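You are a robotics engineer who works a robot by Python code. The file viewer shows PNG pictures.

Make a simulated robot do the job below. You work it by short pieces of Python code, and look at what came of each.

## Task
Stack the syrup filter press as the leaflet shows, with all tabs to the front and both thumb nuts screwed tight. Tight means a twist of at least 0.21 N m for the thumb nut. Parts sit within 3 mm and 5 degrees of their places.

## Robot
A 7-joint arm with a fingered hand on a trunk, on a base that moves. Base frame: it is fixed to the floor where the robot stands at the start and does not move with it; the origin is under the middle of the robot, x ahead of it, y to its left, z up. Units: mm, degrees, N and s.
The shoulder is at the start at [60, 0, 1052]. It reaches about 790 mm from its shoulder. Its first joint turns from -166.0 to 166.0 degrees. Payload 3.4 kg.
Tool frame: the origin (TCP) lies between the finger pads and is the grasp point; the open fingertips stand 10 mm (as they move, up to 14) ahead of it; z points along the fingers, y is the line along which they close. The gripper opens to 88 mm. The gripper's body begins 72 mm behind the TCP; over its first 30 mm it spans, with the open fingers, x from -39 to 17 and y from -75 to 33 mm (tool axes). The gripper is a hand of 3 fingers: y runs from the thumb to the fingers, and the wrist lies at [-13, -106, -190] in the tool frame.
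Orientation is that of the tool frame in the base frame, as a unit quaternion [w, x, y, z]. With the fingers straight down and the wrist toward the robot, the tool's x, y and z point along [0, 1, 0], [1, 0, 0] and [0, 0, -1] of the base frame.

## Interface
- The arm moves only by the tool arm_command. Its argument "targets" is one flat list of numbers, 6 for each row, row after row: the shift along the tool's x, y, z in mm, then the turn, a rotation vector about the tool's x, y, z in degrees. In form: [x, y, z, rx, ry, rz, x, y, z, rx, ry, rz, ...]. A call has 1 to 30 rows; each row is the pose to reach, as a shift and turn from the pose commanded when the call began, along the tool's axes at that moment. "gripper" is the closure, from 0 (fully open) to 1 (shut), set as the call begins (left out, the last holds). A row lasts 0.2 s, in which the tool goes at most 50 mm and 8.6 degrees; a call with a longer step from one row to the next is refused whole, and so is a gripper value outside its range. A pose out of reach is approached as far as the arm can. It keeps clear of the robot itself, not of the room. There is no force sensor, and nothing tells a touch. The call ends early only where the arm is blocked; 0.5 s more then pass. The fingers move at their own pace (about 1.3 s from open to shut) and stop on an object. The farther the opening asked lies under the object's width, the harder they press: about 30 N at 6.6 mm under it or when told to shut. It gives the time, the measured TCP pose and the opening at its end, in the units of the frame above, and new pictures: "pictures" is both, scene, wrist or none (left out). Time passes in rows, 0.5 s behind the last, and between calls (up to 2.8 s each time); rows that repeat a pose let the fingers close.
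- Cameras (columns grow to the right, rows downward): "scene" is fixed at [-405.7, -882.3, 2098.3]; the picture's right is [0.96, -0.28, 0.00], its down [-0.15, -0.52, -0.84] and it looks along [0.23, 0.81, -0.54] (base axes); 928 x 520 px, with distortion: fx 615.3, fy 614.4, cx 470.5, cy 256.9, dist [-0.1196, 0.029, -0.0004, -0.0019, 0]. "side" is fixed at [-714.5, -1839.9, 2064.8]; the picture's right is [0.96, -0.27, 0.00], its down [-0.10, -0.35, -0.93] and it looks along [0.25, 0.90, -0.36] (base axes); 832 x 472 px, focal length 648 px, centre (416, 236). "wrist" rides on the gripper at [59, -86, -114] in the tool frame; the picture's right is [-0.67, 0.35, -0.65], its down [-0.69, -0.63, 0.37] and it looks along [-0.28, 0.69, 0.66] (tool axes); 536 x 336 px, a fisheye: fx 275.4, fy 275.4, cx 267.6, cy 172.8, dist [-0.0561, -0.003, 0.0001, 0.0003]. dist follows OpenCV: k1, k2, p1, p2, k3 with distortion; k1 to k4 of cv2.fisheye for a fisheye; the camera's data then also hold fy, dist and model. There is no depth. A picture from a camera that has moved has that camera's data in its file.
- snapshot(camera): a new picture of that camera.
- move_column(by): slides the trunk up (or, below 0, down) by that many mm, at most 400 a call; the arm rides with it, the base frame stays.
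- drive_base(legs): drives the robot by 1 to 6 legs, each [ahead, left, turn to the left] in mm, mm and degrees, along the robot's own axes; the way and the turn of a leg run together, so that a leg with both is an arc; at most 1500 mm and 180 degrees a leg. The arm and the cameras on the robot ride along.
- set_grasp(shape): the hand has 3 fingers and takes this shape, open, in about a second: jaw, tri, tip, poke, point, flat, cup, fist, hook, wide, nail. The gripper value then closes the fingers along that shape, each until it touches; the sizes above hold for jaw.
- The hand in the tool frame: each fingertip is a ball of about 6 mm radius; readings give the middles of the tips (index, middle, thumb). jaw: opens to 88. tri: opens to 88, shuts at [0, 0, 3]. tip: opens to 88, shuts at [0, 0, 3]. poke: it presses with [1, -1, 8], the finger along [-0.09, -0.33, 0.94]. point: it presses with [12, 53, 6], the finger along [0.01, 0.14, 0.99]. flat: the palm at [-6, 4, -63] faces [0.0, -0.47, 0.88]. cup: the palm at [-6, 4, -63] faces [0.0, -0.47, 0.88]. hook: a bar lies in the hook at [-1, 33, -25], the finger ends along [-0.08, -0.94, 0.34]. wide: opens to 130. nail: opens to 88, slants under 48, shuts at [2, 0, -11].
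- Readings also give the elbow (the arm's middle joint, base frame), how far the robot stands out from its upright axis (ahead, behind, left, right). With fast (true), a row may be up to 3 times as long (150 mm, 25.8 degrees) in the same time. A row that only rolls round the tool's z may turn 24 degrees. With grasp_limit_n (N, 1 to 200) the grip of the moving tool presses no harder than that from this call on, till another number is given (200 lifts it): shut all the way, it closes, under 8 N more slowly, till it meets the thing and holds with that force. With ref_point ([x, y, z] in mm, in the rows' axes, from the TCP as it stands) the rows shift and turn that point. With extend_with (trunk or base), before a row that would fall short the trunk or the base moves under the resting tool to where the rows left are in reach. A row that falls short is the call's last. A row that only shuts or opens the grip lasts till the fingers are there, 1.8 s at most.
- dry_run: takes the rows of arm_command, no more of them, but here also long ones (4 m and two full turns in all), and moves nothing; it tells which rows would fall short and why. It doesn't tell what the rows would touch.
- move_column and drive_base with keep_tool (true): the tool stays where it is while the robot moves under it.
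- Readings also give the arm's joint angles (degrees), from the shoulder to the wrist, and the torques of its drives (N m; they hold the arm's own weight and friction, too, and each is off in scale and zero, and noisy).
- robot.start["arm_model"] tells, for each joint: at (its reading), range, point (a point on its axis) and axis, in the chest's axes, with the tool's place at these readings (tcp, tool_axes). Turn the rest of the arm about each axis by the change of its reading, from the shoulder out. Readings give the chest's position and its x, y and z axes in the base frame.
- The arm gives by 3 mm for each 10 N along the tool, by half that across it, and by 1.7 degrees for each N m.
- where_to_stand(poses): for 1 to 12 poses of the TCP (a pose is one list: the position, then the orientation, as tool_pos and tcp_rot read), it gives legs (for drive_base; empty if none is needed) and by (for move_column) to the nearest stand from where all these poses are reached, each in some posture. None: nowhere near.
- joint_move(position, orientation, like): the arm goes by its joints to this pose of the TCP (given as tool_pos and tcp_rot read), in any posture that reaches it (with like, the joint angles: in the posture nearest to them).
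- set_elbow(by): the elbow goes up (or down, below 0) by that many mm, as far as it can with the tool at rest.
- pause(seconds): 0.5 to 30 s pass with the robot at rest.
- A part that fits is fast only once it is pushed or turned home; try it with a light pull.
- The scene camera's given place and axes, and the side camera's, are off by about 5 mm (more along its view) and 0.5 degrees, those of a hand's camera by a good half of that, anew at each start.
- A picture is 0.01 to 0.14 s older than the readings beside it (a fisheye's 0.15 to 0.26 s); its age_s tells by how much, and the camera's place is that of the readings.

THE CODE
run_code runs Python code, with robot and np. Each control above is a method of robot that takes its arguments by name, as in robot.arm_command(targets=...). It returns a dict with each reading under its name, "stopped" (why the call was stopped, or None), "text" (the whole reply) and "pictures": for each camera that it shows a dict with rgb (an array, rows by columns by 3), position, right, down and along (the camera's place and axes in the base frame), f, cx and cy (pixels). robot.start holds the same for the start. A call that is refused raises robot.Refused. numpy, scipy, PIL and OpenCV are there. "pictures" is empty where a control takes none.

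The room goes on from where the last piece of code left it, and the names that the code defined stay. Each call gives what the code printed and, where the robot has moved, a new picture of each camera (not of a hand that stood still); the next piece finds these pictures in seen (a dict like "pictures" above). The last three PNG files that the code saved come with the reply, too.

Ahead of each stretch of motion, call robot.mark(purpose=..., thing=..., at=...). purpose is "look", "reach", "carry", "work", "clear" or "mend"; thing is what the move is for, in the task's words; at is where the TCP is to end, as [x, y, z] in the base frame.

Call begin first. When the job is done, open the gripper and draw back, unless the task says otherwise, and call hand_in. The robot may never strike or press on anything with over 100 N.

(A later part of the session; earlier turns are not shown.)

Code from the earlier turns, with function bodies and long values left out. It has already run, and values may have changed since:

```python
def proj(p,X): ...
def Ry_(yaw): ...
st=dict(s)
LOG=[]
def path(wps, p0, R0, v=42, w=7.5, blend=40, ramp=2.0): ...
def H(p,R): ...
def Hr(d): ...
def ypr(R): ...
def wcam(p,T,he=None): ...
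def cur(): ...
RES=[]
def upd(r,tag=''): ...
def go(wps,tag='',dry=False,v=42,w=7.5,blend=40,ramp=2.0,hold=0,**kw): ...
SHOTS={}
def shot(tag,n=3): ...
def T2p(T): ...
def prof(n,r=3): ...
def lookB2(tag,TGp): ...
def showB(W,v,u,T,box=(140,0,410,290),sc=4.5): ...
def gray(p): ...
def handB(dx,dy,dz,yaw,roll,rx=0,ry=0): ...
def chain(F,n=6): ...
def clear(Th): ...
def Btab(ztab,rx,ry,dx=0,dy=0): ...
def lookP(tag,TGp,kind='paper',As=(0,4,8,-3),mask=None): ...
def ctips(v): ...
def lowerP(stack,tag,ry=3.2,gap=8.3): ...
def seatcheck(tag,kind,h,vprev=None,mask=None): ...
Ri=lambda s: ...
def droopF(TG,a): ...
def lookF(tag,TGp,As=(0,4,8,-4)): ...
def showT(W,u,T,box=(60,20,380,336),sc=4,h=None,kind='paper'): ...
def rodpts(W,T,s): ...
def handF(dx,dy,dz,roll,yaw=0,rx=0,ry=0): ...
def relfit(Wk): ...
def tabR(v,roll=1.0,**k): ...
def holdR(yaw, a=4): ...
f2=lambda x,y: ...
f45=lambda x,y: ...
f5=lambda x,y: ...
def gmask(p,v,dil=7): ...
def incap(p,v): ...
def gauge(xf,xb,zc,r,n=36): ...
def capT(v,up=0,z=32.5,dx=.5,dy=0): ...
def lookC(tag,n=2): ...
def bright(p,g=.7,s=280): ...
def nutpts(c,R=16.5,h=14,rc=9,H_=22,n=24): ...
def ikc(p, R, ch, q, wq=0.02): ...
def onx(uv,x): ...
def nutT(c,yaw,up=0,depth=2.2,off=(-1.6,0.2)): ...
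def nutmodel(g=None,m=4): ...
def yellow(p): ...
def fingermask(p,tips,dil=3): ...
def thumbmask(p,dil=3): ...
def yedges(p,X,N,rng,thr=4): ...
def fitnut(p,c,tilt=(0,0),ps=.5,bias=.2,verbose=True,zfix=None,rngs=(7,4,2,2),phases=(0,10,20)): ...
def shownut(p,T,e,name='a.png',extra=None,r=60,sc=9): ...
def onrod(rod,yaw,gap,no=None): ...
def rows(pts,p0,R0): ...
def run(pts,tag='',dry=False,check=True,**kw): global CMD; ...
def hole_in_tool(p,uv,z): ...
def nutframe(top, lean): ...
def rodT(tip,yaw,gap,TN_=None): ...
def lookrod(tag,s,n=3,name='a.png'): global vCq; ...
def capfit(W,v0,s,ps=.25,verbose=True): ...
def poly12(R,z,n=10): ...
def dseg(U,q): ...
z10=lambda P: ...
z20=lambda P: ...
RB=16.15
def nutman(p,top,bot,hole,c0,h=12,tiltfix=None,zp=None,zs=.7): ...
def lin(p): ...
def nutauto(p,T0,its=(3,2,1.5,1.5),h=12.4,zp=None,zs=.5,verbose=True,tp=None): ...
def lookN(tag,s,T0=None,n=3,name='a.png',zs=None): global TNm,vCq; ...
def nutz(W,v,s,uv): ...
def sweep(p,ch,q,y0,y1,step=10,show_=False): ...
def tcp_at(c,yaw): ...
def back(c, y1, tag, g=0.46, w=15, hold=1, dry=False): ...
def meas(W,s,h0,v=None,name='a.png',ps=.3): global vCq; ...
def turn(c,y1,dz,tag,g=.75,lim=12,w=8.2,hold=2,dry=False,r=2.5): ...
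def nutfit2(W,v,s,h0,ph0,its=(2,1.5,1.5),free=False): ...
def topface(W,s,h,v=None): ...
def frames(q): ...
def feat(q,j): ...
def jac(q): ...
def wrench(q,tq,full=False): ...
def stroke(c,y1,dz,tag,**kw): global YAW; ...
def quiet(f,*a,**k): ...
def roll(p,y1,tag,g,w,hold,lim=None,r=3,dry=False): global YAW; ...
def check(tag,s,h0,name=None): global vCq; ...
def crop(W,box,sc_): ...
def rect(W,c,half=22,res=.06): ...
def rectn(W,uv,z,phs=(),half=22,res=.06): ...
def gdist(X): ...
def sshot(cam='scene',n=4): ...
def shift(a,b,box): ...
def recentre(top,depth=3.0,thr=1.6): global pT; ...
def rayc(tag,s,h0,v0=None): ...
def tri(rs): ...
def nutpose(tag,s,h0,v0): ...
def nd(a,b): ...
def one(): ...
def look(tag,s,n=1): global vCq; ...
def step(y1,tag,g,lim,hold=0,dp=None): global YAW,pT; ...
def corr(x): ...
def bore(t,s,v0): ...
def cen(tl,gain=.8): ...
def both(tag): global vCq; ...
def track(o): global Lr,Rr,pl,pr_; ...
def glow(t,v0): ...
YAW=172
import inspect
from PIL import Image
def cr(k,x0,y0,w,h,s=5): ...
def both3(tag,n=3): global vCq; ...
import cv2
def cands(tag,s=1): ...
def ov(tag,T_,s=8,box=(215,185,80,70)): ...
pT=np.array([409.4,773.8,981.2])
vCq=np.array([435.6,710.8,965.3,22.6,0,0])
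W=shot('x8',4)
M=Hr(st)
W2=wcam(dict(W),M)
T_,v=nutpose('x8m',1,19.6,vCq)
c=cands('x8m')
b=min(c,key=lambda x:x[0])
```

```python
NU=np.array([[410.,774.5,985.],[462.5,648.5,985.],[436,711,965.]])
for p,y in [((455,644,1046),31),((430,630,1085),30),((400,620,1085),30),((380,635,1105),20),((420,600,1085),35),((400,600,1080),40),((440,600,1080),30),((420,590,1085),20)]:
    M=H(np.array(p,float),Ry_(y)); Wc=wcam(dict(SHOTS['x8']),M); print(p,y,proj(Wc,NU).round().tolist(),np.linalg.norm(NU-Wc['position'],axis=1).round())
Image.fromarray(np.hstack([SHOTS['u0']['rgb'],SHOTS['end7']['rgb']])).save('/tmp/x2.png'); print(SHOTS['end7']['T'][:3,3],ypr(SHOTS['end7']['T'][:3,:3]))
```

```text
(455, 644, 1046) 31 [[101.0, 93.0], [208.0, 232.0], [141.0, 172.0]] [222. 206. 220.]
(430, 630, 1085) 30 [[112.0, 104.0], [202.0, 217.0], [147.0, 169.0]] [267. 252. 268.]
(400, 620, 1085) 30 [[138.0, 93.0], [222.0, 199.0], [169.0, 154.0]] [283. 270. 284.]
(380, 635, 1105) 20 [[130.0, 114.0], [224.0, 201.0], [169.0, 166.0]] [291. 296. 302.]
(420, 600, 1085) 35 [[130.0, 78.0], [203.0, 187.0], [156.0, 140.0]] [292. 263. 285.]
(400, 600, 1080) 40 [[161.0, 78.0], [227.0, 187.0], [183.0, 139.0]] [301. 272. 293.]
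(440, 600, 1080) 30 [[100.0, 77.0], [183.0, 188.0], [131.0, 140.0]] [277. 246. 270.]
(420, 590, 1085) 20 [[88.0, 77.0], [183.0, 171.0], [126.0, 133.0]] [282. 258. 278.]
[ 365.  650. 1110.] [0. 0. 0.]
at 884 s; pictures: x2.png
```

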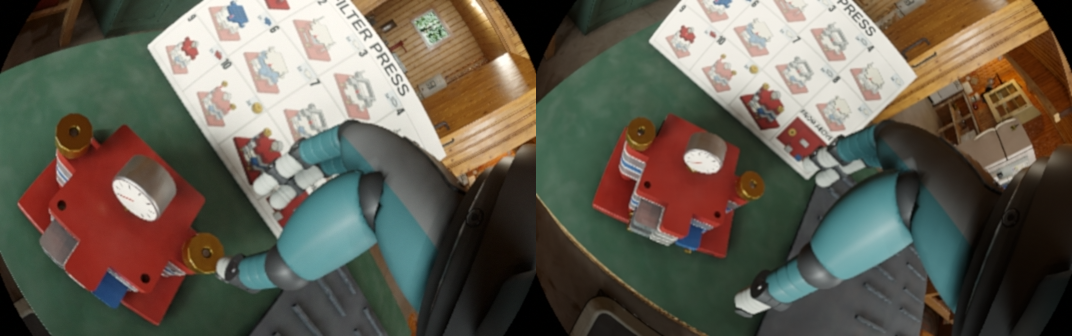

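```python
pE=np.array([385.,635,1095])
robot.mark(purpose="clear", thing="thumb nut", at=[float(x) for x in pE])
R=Ry_(YAW); pts=[(pT,R)]*3+path([(pT+[0,0,76],R)],pT,R,v=30,ramp=1.5)
quiet(run,pts,'relL7',gripper=.48); print(st['clock'],st['grip_width'],RES[-1][1].round(1))
go([(pE,Ry_(20))],'away',gripper=0); YAW=20
vCq=np.array([435.6,710.8,965.3,22.6,0,0])
o=both3('y0',3)
```

```text
887.0 45.9 [ 1.5 -0.4  0.5 -0.  -0.1 -0.4]
away | t 889.3 cmd [ 385.  635. 1095.] [20.  0.  0.] dev [ 0.4  1.5 -0.3  0.3 -0.  -0.2] w 83.1 q [-53.7, -26.5, -27.0, 123.0, -20.8, 44.9, 15.3] tq [-0.13, -0.42, 1.62, -6.21, 0.02, -0.41, 0.01] 
y0 L 7.4 R 3.1 cap [435.1 710.9 963.8  22.6   0.1  -0.3] top [408.9 774.2 983.5] [460.7 648.6 983.3]
at 890 s; pictures: scene, wrist, side
```

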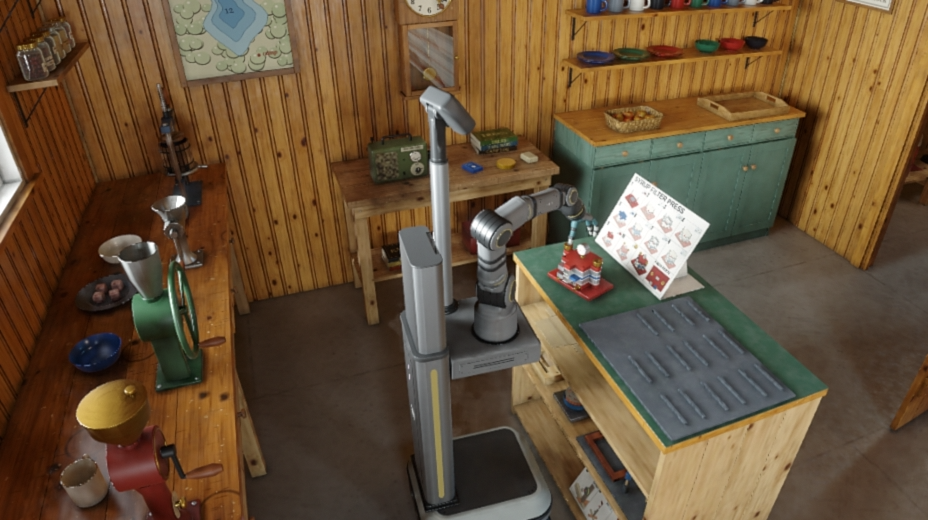

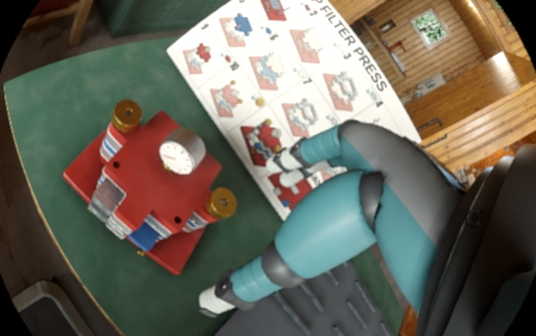

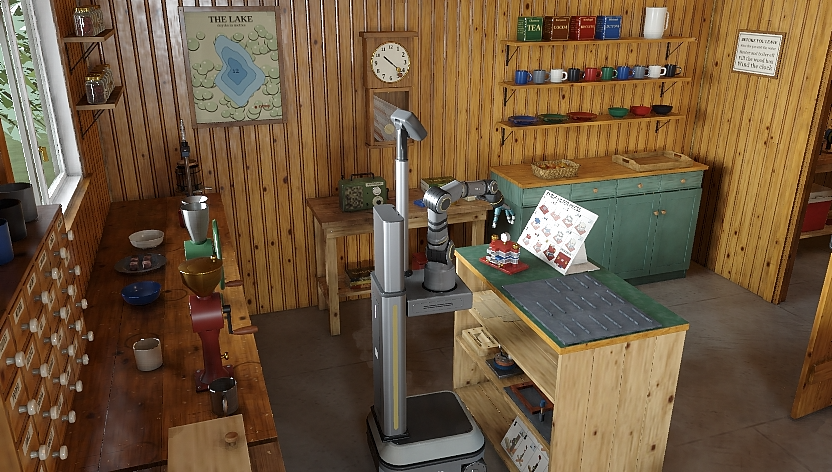

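```python
o=both3('y1',8)
r=robot.pause(seconds=6); print(r['clock'])
o=both3('y2',8)
ims=[]
for k in('y1','y2'):
    row=[]
    for s,box in((1,(104,92,46,46)),(-1,(199,180,46,46))):
        c=cands(k,s); print(k,s,[(float(x[0]),float(x[1]),x[2]) for x in c]); b=min(c,key=lambda x:x[0]); row+= [ov(k,None,9,box),ov(k,b[3],9,box)]
    ims.append(np.hstack(row))
Image.fromarray(np.vstack(ims)).save('/tmp/y1.png')
Image.fromarray(np.hstack([cv2.resize(SHOTS['y2']['rgb'][80:290,50:260],None,fx=4,fy=4,interpolation=cv2.INTER_CUBIC),cv2.resize(nd(SHOTS['y1'],SHOTS['y2'])[80:290,50:260],None,fx=4,fy=4)])).save('/tmp/y2.png')
```

```text
y1 L 16.4 R 2.0 cap [435.  710.9 963.9  22.5   0.1  -0.4] top [408.9 774.  983.5] [460.7 648.4 983.4]
901.7
y2 L 26.7 R 5.6 cap [434.8 710.6 963.8  22.4   0.1  -0.3] top [408.9 773.9 983.5] [460.7 648.5 983.3]
y1 1 [(-0.148, 21.1, 42), (-0.152, 16.4, 40), (-0.16, 16.4, 40), (-0.154, 16.3, 40)]
y1 -1 [(-0.061, 2.0, 40), (-0.046, 24.9, 40), (-0.067, 0.6, 40), (-0.048, 25.1, 40)]
y2 1 [(-0.153, 26.6, 42), (-0.086, 30.0, 39), (-0.148, 25.7, 42), (-0.137, 26.1, 43)]
y2 -1 [(-0.091, 5.5, 39), (-0.053, 5.7, 36), (-0.092, 5.8, 39), (-0.051, 5.5, 36)]
at 902 s; pictures: scene, wrist, side, y1.png, y2.png
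```

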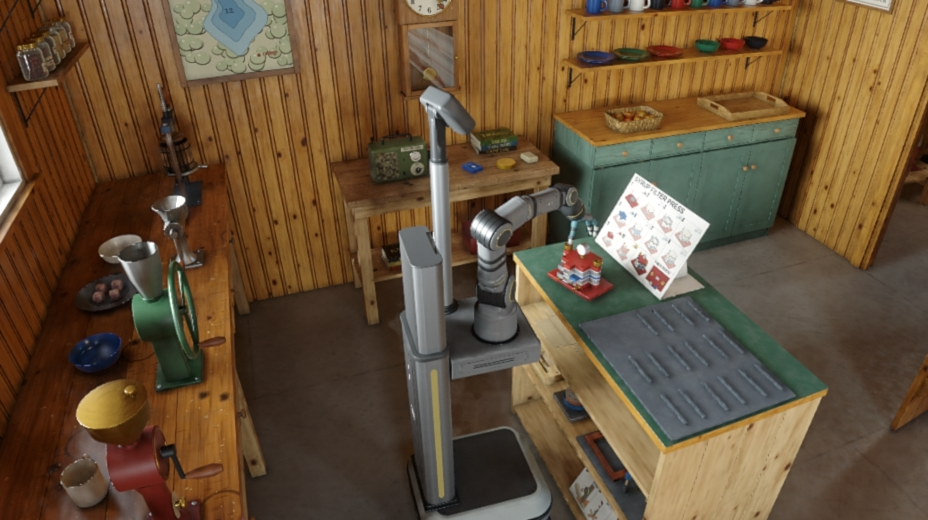

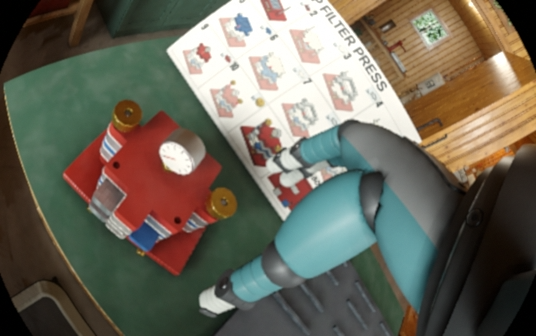

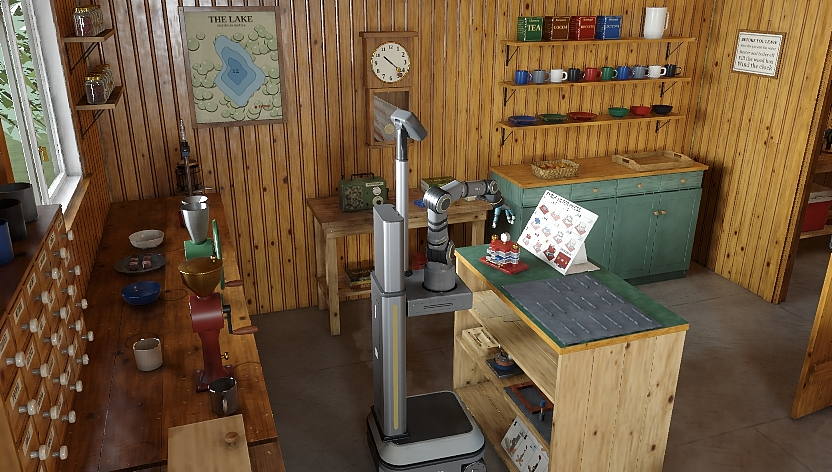

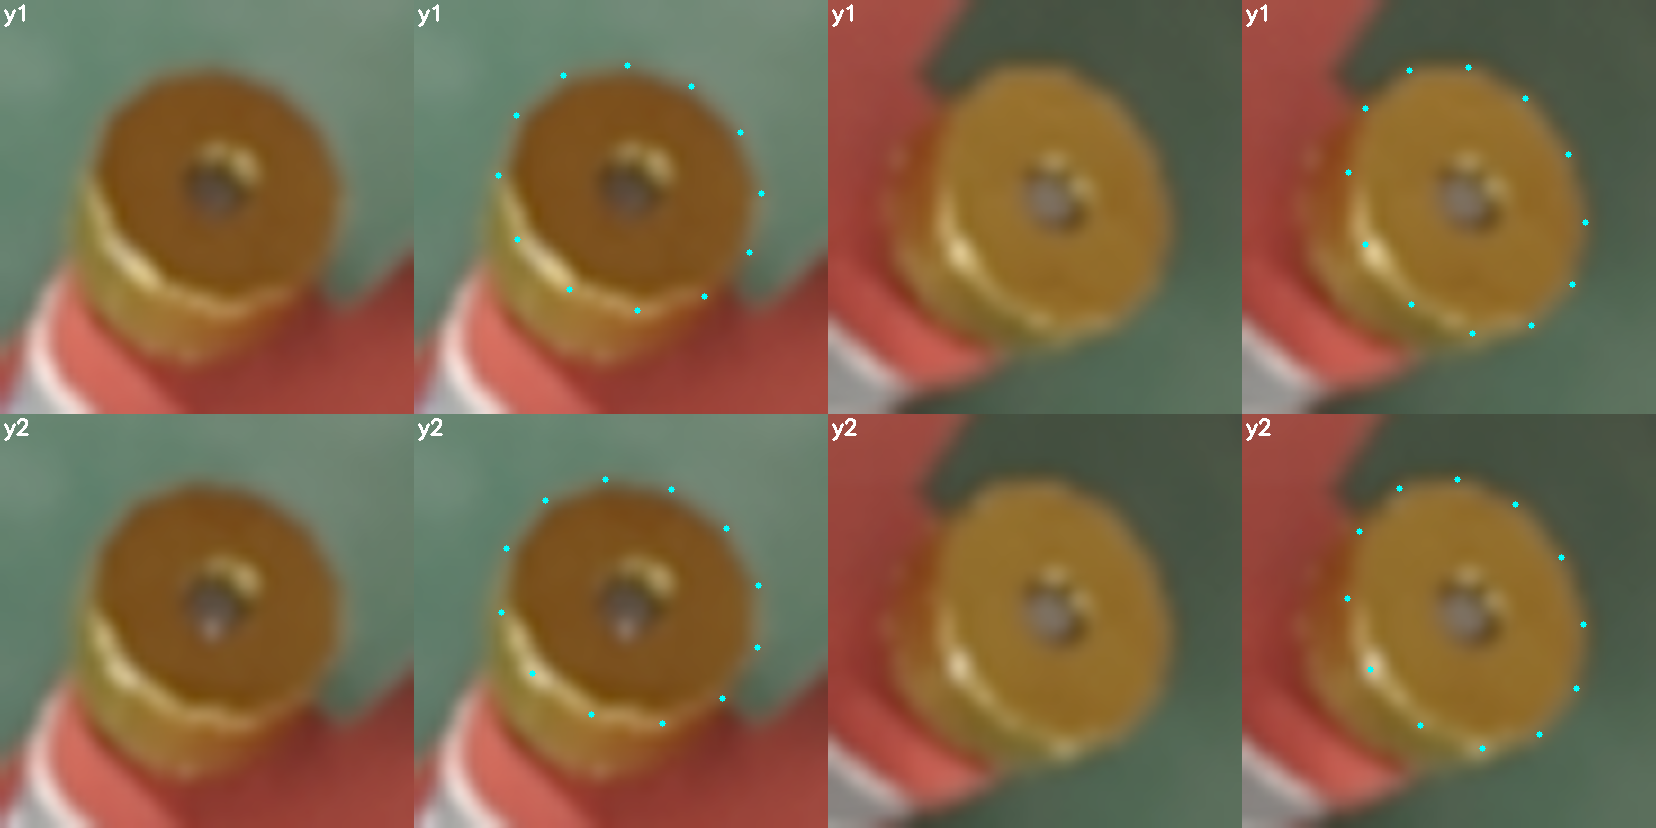

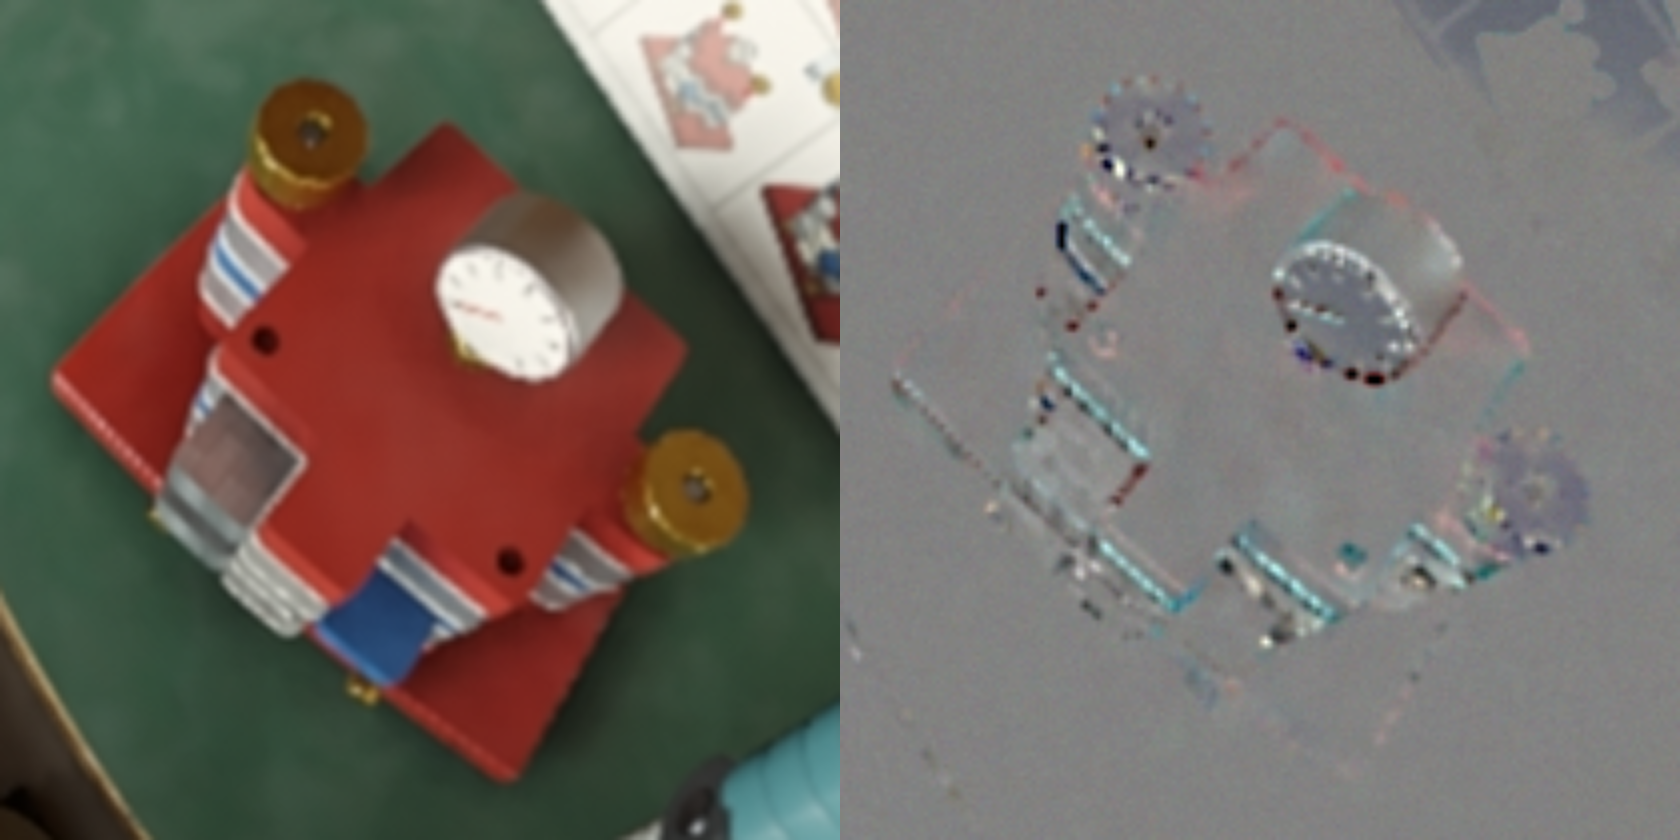

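```python
o=both3('z0',2)
pT=np.array([410.2,775.0,981.2])
robot.mark(purpose="mend", thing="thumb nut", at=[float(x) for x in pT])
quiet(go,[(pT+[0,0,78],Ry_(152)),(pT,Ry_(172))],'toL7',gripper=.48,w=8.3,blend=25,ramp=1.5); YAW=172
print(st['clock'],RES[-1][1].round(1),st['grip_width'])
o=both3('z1',1)
top=o[0][1]; 
if np.linalg.norm(top[:2]-pT[:2])<4:
    pT=np.r_[top[:2]+[-.5,-.3],981.2]
    x=roll(pT,82,'turnL17',.75,10,3,12,r=2)
    top,tl,ph=look('z2',1,1)
```

```text
z0 L 27.2 R 6.1 cap [434.7 710.6 963.8  22.4   0.1  -0.3] top [408.9 773.9 983.5] [460.7 648.5 983.3]
Traceback (most recent call last):
  File "code256", line 2, in quiet
    with contextlib.redirect_stdout(io.StringIO()): return f(*a,**k)
                                                           ~^^^^^^^^
  File "code13", line 26, in go
    return run(pts,tag,dry,**kw)
  File "code219", line 11, in run
    t=rows(pts,p0,R0)
  File "code219", line 4, in rows
    r_=np.array(row(p,R,p0,R0)); w=r_[3:]; a_=np.linalg.norm(w)
                ~~~^^^^^^^^^^^
TypeError: 'list' object is not callable
at 905 s; pictures: none, as the robot has not moved
```

```python
import linecache,re
for k,v_ in list(linecache.cache.items()):
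    if k.startswith('code') and len(v_)>2:
        src=''.join(v_[2])
        m=re.search(r'^def row\(.*?(?=^\S)',src,re.S|re.M)
        if m: print(k); print(m.group(0)); exec(m.group(0),globals())
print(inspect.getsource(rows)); print(callable(row))
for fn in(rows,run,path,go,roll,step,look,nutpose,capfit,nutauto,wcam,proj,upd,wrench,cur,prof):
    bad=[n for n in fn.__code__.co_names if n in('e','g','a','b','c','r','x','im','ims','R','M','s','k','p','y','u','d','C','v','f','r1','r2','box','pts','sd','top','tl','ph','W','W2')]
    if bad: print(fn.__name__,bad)
o=both3('z1',3)
```

```text
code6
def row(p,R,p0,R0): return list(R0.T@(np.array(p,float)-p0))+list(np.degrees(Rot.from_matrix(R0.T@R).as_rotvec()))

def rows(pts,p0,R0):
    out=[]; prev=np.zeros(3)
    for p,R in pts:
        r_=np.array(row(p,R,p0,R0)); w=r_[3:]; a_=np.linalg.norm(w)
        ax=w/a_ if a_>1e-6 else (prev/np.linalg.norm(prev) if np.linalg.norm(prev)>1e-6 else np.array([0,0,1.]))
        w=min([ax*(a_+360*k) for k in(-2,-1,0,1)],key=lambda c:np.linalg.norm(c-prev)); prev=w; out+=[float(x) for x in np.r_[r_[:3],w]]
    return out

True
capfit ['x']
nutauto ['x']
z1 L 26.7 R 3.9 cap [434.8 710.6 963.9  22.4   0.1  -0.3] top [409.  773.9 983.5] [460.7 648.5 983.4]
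at 908 s; pictures: none, as the robot has not moved
```

```python
pT=np.array([410.3,774.8,981.2])
robot.mark(purpose="mend", thing="thumb nut", at=[float(x) for x in pT])
quiet(go,[(pT+[0,0,78],Ry_(126)),(pT,Ry_(142))],'toL7',gripper=.48,w=8.2,blend=25,ramp=1.5); YAW=142
print(st['clock'],RES[-1][1].round(1),st['grip_width'])
top,tl,ph=look('z2',1,1)
if np.linalg.norm(top[:2]-pT[:2])<4:
    pT=np.r_[(top[:2]+pT[:2])/2,981.2]
    x=roll(pT,76,'turnL17',.75,10,3,12,r=2)
    top,tl,ph=look('z3',1,1)
```

```text
912.9 [-0.8  1.2 -2.2  0.1 -0.5 -0.4] 45.5
    z2 cap [437.3 710.4 966.8  22.6  -0.    0.8] phase 28.8 top [412.1 774.  986.3] tool [-0.4 -1.9 -5.1]
turnL17 t 917.5 dev [-1.9  0.1 -0.2  0.1 -0.1  0.2] w 22.6 F [-1.9 -0.3  4.8] Mz -0.21 J7 0.27 q [-139.  -46.  -94.  109.  -34.   39.  -24.]
    z3 cap [437.1 710.1 965.7  21.9   0.1   0. ] phase 0.5 top [411.1 773.4 985.4] tool [-0.2 -1.  -4.2]
at 918 s; pictures: scene, wrist, side
```

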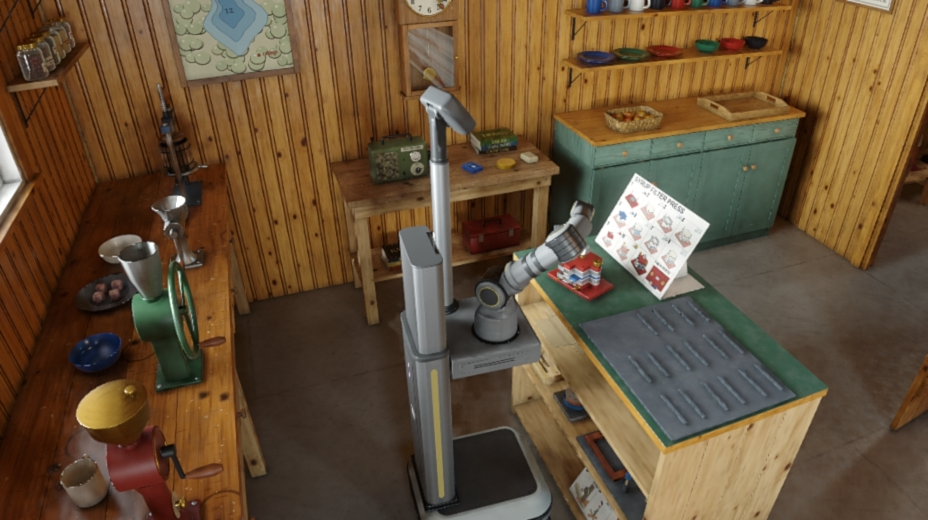

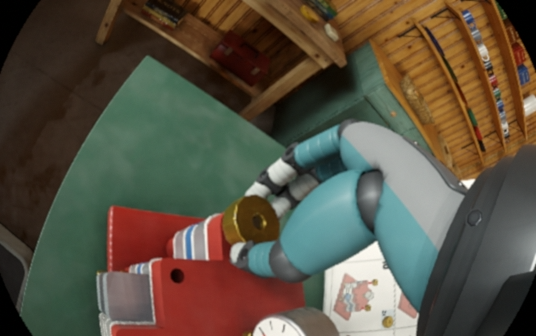

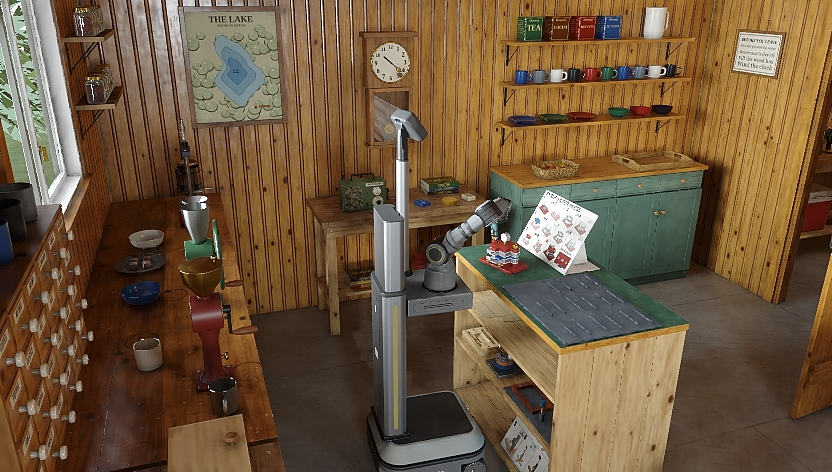

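```python
print(st['elbow'],st['joint angles'],st['joint torques'])
top,tl,ph=look('z4',1,2)
top,tl,ph=look('z5',1,2)
Image.fromarray(np.hstack([nd(SHOTS['z3'],SHOTS['z4']),nd(SHOTS['z4'],SHOTS['z5'])])).resize((1608,504)).save('/tmp/z.png')
```

```text
[225.2, 411.7, 1231.8] [-139.4, -46.2, -93.7, 108.9, -33.5, 39.3, -24.1] [-0.11, 6.24, 7.61, -4.24, 0.73, -0.61, 0.27]
    z4 cap [437.2 710.1 964.6  22.2   0.3   0.1] phase 1.0 top [411.  773.1 984.4] tool [-0.2 -1.3 -3.2]
    z5 cap [437.2 710.1 964.5  22.2   0.3   0.1] phase 0.8 top [411.  773.1 984.5] tool [-0.1 -1.3 -3.3]
at 920 s; pictures: z.png
```

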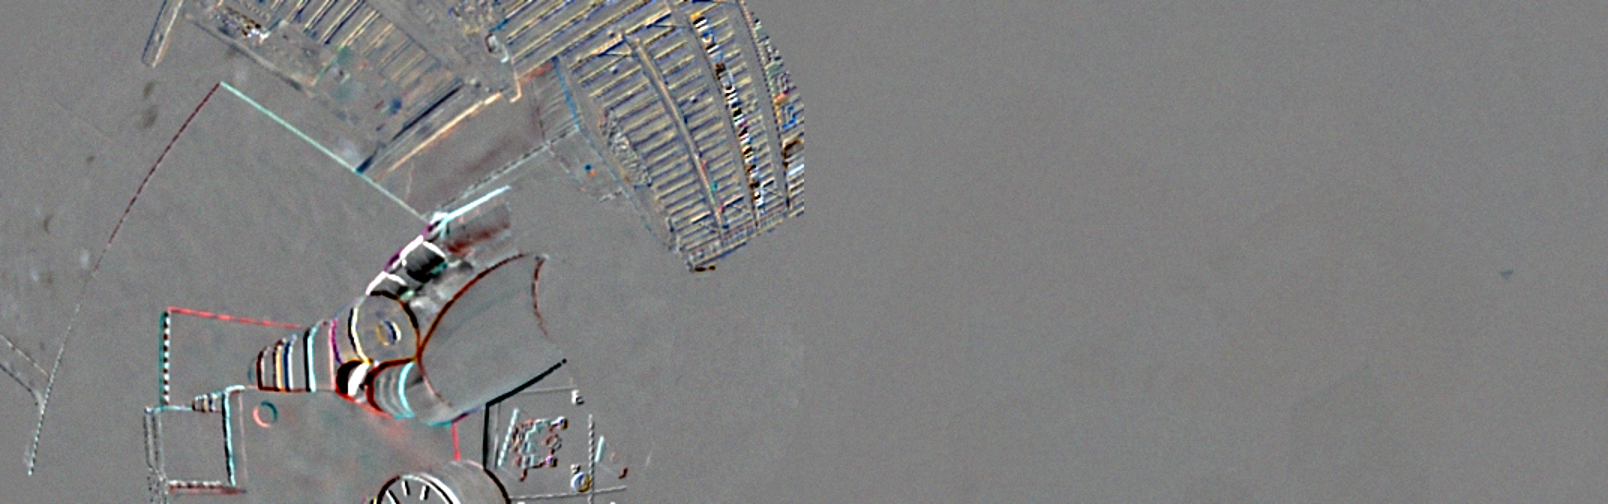

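```python
pE=np.array([385.,635,1095])
robot.mark(purpose="clear", thing="thumb nut", at=[float(x) for x in pE])
quiet(run,[(pT,Ry_(YAW))]*3,'relL8',gripper=.48); print(st['clock'],st['grip_width'],RES[-1][1].round(1))
r=robot.pause(seconds=1); print(r['clock']); top,tl,ph=look('z6',1,2)
r=robot.pause(seconds=5); print(r['clock']); top,tl,ph=look('z7',1,2)
Image.fromarray(np.hstack([SHOTS['z7']['rgb'],nd(SHOTS['z6'],SHOTS['z7'])])).resize((1608,504)).save('/tmp/z.png')
```

```text
922.4 45.3 [-0.4  1.   1.8  0.1 -0.  -0.3]
923.4
    z6 cap [436.  711.4 964.4  22.3   0.1   0. ] phase 30.0 top [409.9 774.6 984.1] tool [ 1.3 -0.1 -2.9]
928.4
    z7 cap [436.1 711.4 964.4  22.3   0.1   0. ] phase 30.0 top [409.9 774.6 984.1] tool [ 1.4 -0.1 -2.9]
at 928 s; pictures: scene, wrist, side, z.png
```

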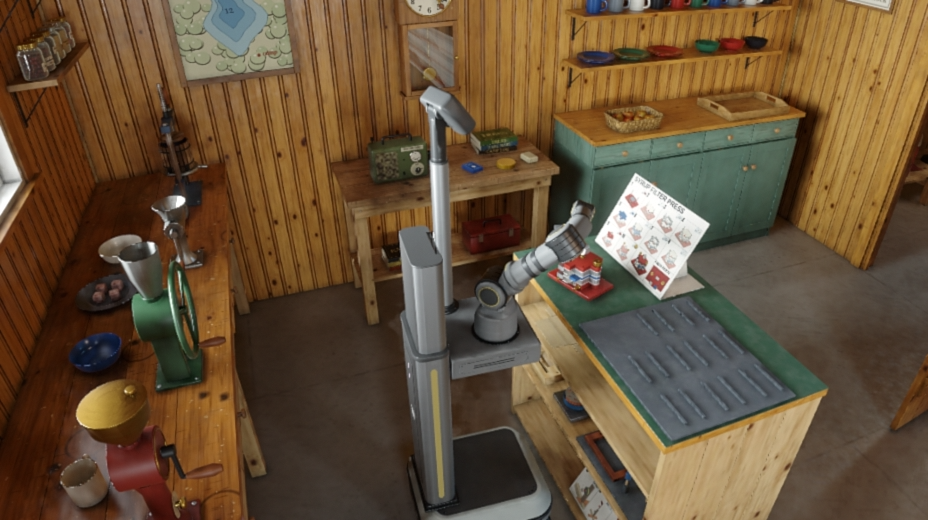

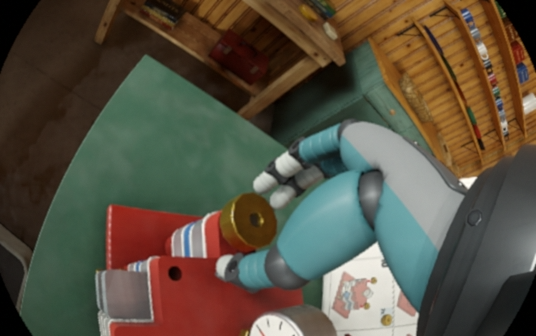

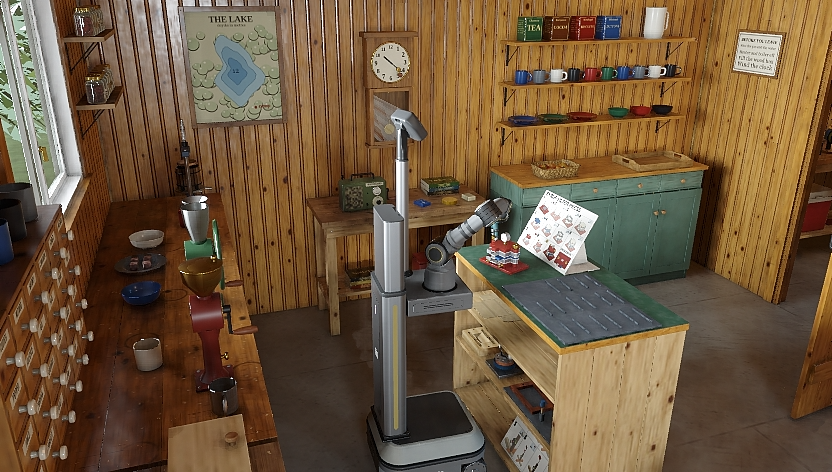

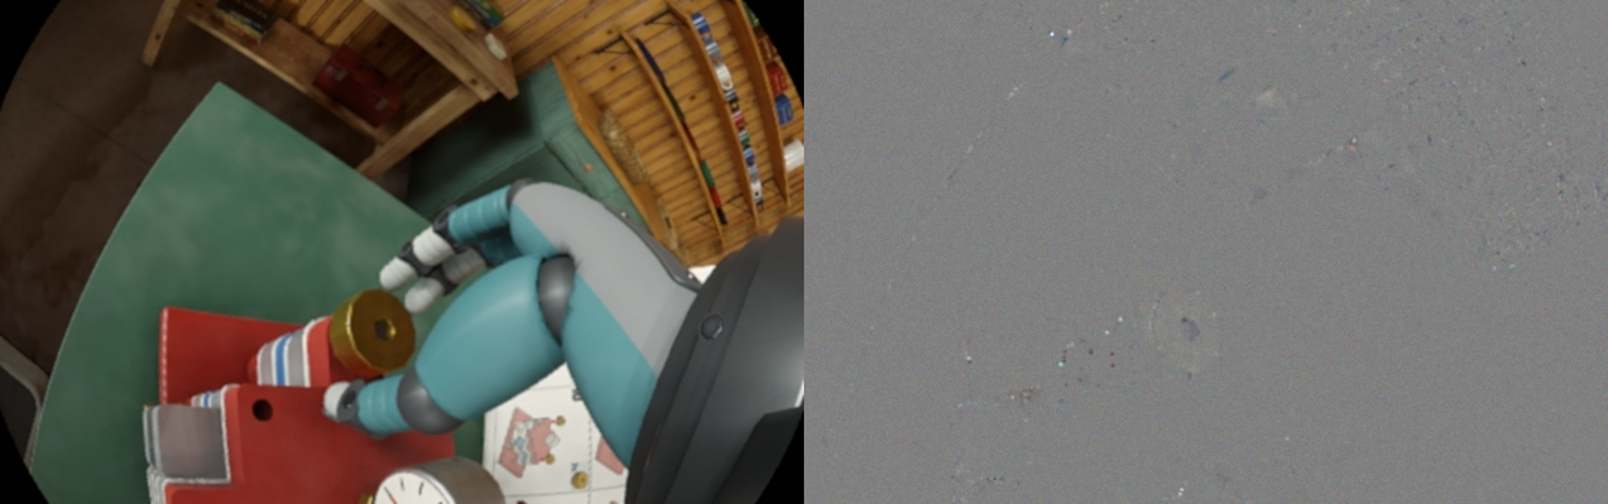

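```python
pE=np.array([402.,622,1088])
robot.mark(purpose="clear", thing="thumb nut", at=[float(x) for x in pE])
Rq=Ry_(YAW); up=path([(pT+[0,0,76],Rq)],pT,Rq,v=30,ramp=1.5); rest=path([(pE,Ry_(32))],pT+[0,0,76],Rq)
d_=run(up+rest,'chk',dry=True)
if 'every row is in reach' in d_['text']:
    quiet(run,up,'upL8',gripper=.48); print(st['clock'],RES[-1][1].round(1))
    go([(pE,Ry_(32))],'away2',gripper=0); YAW=32
    vCq=np.array([435.6,710.8,965.3,22.6,0,0])
    o=both3('f0',3)
```

```text
DRY 13 every row is in reach
fingertips at the last pose, as now bent (base frame): [[424.0, 641.0, 1084.0], [432.0, 629.0, 1085.0], [376.0, 606.0, 1084.0]]
929.9 [-0.8  0.8 -0.9  0.1 -0.  -0.3]
away2 | t 932.0 cmd [ 402.  622. 1088.] [32.  0.  0.] dev [ 0.2  0.2 -2.5  0.1 -0.5 -0.2] w 79.7 q [-80.1, -35.6, -51.2, 121.1, -32.1, 46.6, 8.0] tq [-0.18, 1.58, 3.77, -5.52, -0.02, -0.32, 0.03] 
f0 L 28.9 R 12.0 cap [433.5 711.  966.3  22.1   0.1   0.1] top [407.4 774.4 986. ] [459.  648.7 985.8]
at 932 s; pictures: scene, wrist, side
```

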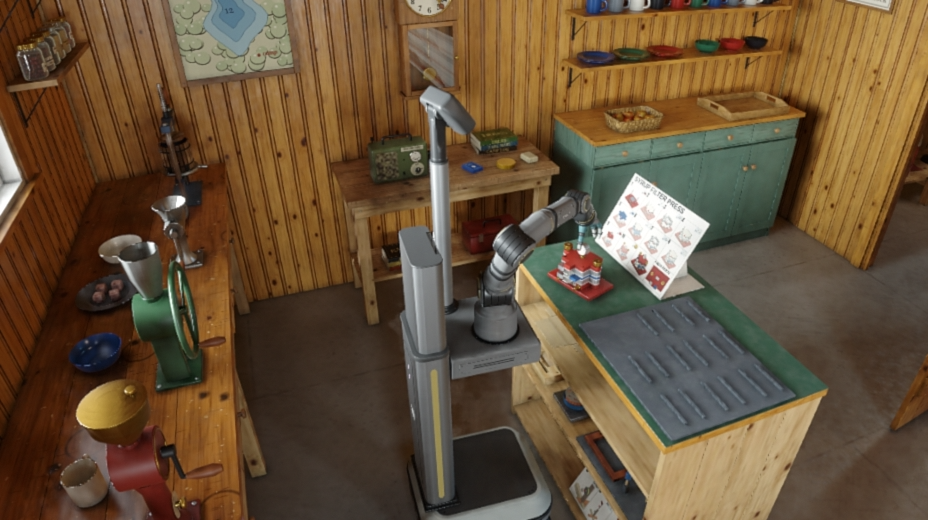

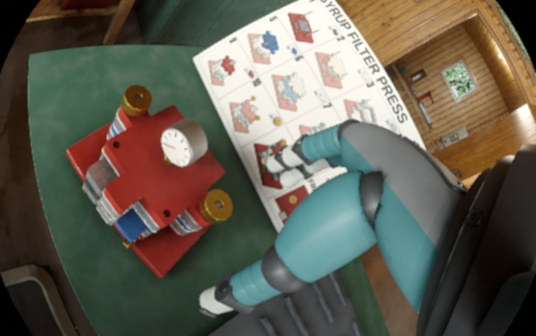

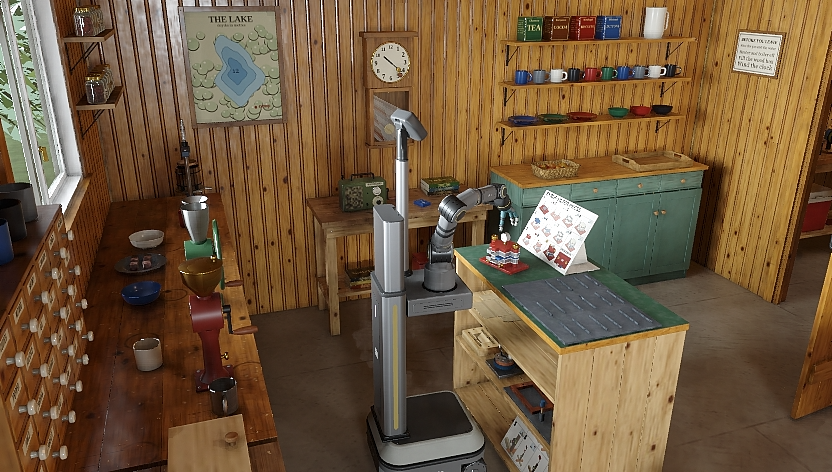

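```python
o=both3('f1',16)
from scipy.ndimage import map_coordinates
def harm(tag,s,show=False):
    W=SHOTS[tag]; T_,v=nutpose(tag,s,19.6,vCq); c0=T_[:3,3]
    lin=(W['rgb']/255.)**2.2; 
    th=np.radians(np.arange(0,360,2.)); rr=np.linspace(RB-3.2,RB+2.8,31); out=[]
    view=c0-W['position']; az=np.arctan2(view[1],view[0])
    for t in th:
        da=(t-az+np.pi)%(2*np.pi)-np.pi
        if abs(da)>np.radians(95): continue          # far half of the top rim = silhouette
        P=c0+np.c_[rr*np.cos(t),rr*np.sin(t),0*rr-.3]; uu=proj(W,P)
        pr=np.stack([map_coordinates(lin[...,ch],[uu[:,1],uu[:,0]],order=3) for ch in range(3)],1)
        a_,b_=pr[:4].mean(0),pr[-4:].mean(0); dd=a_-b_
        if np.linalg.norm(dd)<.03: continue
        al=(pr-b_)@dd/(dd@dd); out.append((t,rr[0]+np.trapezoid(al,rr),da))
    A=np.array(out); t,rad,da=A.T
    X=np.c_[np.cos(12*t),np.sin(12*t),np.polynomial.legendre.legvander(da/np.radians(95),6)]
    wt=np.ones(len(t))
    for it in range(5):
        co=np.linalg.lstsq(X*wt[:,None],rad*wt,rcond=None)[0]; res=rad-X@co; wt=1/np.sqrt(1+(res/.12)**2)
    return (np.degrees(np.arctan2(co[1],co[0]))/12-v[3])%30,np.hypot(co[0],co[1]),res.std(),(T2p(T_)[3]-v[3])%30
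print('vertex0',poly12(RB,0)[0])
for k in('u0','v0','w5','y0','y1','y2','z0','z1','f0','f1'):
    print(k,*[f'| {"L" if s>0 else "R"} '+' '.join(f'{q:6.2f}' for q in harm(k,s)) for s in(1,-1)])
ims=[]
for s,box in((1,(114,76,46,46)),(-1,(194,183,46,46))):
    c=cands('f1',s); print(s,[(float(x[0]),float(x[1]),x[2]) for x in c]); b=min(c,key=lambda x:x[0]); ims+=[ov('f1',None,9,box),ov('f1',b[3],9,box)]
Image.fromarray(np.hstack(ims)).save('/tmp/y1.png')
```

```text
f1 L 0.9 R 19.0 cap [433.5 711.1 966.6  22.1   0.2   0.1] top [407.4 774.3 986.5] [459.  648.7 986. ]
vertex0 [16.15  0.    0.  ]
u0 | L   3.82   0.14   0.08   2.73 | R  24.88   0.15   1.89  21.22
v0 | L  12.37   0.47   1.32  10.71 | R  17.16   0.08   0.17   1.60
w5 | L  16.49   0.48   1.23  18.07 | R  12.81   0.07   0.27  24.68
y0 | L   6.59   0.09   0.05   7.44 | R  27.01   0.16   0.08   3.13
y1 | L  16.60   0.09   0.05  16.40 | R  28.46   0.14   0.06   2.04
y2 | L  25.98   0.12   0.05  26.68 | R   1.59   0.12   0.05   5.59
z0 | L  26.26   0.11   0.06  27.16 | R   2.33   0.12   0.06   6.09
z1 | L  25.82   0.13   0.06  26.71 | R   0.98   0.11   0.05   3.94
f0 | L  29.53   0.15   0.06  28.87 | R   7.42   0.17   0.07  12.05
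f1 | L   0.31   0.15   0.07   0.94 | R   8.32   0.12   0.06  19.04
1 [(-0.157, 29.0, 39), (-0.141, 29.3, 39), (-0.142, 10.3, 44), (-0.152, 29.1, 39)]
-1 [(-0.055, 18.5, 42), (-0.03, 16.2, 40), (-0.029, 22.8, 40), (-0.059, 18.7, 42)]
at 935 s; pictures: y1.png
```

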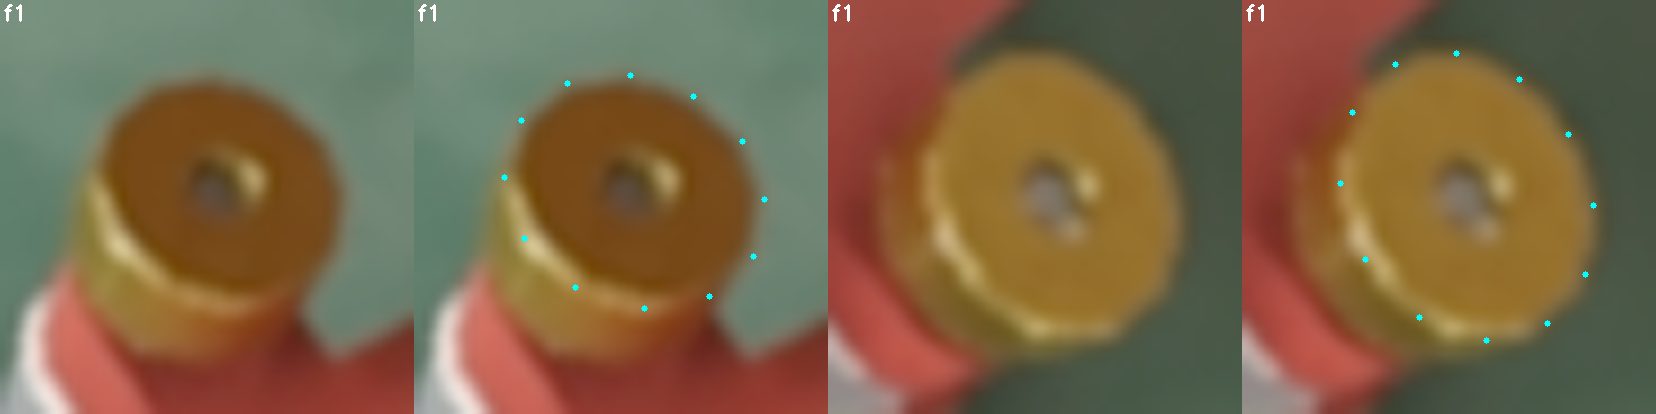

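```python
def harm(tag,s,lo=-95,hi=95):
    W=SHOTS[tag]; T_,v=nutpose(tag,s,19.6,vCq); c0=T_[:3,3]
    lin=(W['rgb']/255.)**2.2
    th=np.radians(np.arange(0,360,2.)); rr=np.linspace(RB-2.8,RB+2.4,31); out=[]
    view=c0-W['position']; az=np.arctan2(view[1],view[0])
    for t in th:
        da=(t-az+np.pi)%(2*np.pi)-np.pi
        if not np.radians(lo)<=da<=np.radians(hi): continue
        P=c0+np.c_[rr*np.cos(t),rr*np.sin(t),0*rr-.3]; uu=proj(W,P)
        if uu.min()<2: continue
        pr=np.stack([map_coordinates(lin[...,ch],[uu[:,1],uu[:,0]],order=3) for ch in range(3)],1)
        a_,b_=pr[:4].mean(0),pr[-4:].mean(0); dd=a_-b_
        if np.linalg.norm(dd)<.03 or b_[1]<b_[0]*1.15 or b_[1]<b_[2]*1.1: continue   # green table behind only
        al=(pr-b_)@dd/(dd@dd); out.append((t,rr[0]+np.trapezoid(al,rr),da))
    if len(out)<25: return (np.nan,0,0,(T2p(T_)[3]-v[3])%30,len(out))
    t,rad,da=np.array(out).T; dn=2*(da-da.min())/np.ptp(da)-1
    X=np.c_[np.cos(12*t),np.sin(12*t),np.polynomial.legendre.legvander(dn,2+len(t)//30)]
    wt=np.ones(len(t))
    for it in range(5):
        co=np.linalg.lstsq(X*wt[:,None],rad*wt,rcond=None)[0]; res=rad-X@co; wt=1/np.sqrt(1+(res/.12)**2)
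    return (np.degrees(np.arctan2(co[1],co[0]))/12-v[3])%30,np.hypot(co[0],co[1]),res.std(),(T2p(T_)[3]-v[3])%30,len(t)
o=both3('f2',10)
for k in('end7','h0','h1','k0','k1','p0','sR00','u0','y0','y1','y2','z1','f1','f2'):
    try: print(f'{k:5s}',*[f'| {"L" if s>0 else "R"} '+' '.join(f'{q:6.2f}' for q in harm(k,s)) for s in(1,-1)])
    except Exception as ex: print(k,ex)
```

```text
f2 L 1.3 R 19.2 cap [433.5 711.1 966.7  22.1   0.2   0.1] top [407.4 774.3 986.5] [459.  648.7 986. ]
end7  | L  12.85   0.08   0.07  11.40  79.00 | R  13.94   0.05   0.05  13.24  92.00
h0    | L   0.98   0.16   0.05  29.18  95.00 | R  15.50   0.16   0.08  19.56  95.00
h1    | L   2.39   0.16   0.05   2.00  95.00 | R  15.41   0.19   0.08  19.77  94.00
k0    | L  29.66   0.11   0.06  27.40  67.00 | R  14.56   2.25   1.52   9.51  29.00
k1    | L   4.38   0.12   0.06   2.05  69.00 | R    nan   0.00   0.00   6.58  24.00
p0    | L  26.18   0.24   0.91  22.04  74.00 | R  13.14   0.35   0.23  19.76  41.00
sR00  | L    nan   0.00   0.00   1.23  23.00 | R    nan   0.00   0.00   2.18  14.00
u0    | L   3.46   0.15   0.07   2.73  95.00 | R  24.20   0.12   0.15  21.22  63.00
y0    | L   6.38   0.08   0.07   7.44  95.00 | R  27.29   0.13   0.08   3.13  85.00
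y1    | L  16.53   0.08   0.04  16.40  95.00 | R  28.20   0.13   0.06   2.04  88.00
y2    | L  26.20   0.10   0.05  26.68  95.00 | R   1.83   0.12   0.05   5.59  79.00
z1    | L  25.70   0.12   0.06  26.71  95.00 | R   1.69   0.10   0.07   3.94  81.00
f1    | L   0.26   0.15   0.07   0.94  95.00 | R   9.02   0.14   0.09  19.04  59.00
f2    | L   0.31   0.15   0.07   1.31  95.00 | R   9.18   0.15   0.07  19.21  69.00
at 938 s; pictures: none, as the robot has not moved
```

```python
o=both3('f3',10); print(*[f'| {"L" if s>0 else "R"} '+' '.join(f'{q:6.2f}' for q in harm('f3',s)) for s in(1,-1)])
Image.fromarray(np.hstack([nd(SHOTS['f1'],SHOTS['f2']),nd(SHOTS['f2'],SHOTS['f3'])])).resize((1608,504)).save('/tmp/z.png')
pR=np.array([461.5,649.,980.6])
pts=path([(pR+[0,0,45],Ry_(52)),(pR,Ry_(54))],*cur(),v=36,blend=25,ramp=1.5)
n1=len(pts); pts+=[(pR,Ry_(y)) for y in np.linspace(54,12,7)[1:]]
d_=run(pts,'chk',dry=True); print(n1)
```

```text
f3 L 0.5 R 19.6 cap [433.5 711.1 966.7  22.1   0.2   0.1] top [407.4 774.3 986.5] [459.  648.7 986. ]
| L   0.30   0.14   0.07   0.47  95.00 | R   9.15   0.15   0.07  19.57  72.00
DRY 12 every row is in reach
fingertips at the last pose, as now bent (base frame): [[510.0, 664.0, 978.0], [512.0, 649.0, 977.0], [413.0, 639.0, 979.0]]
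6
at 942 s; pictures: scene, wrist, side, z.png
```

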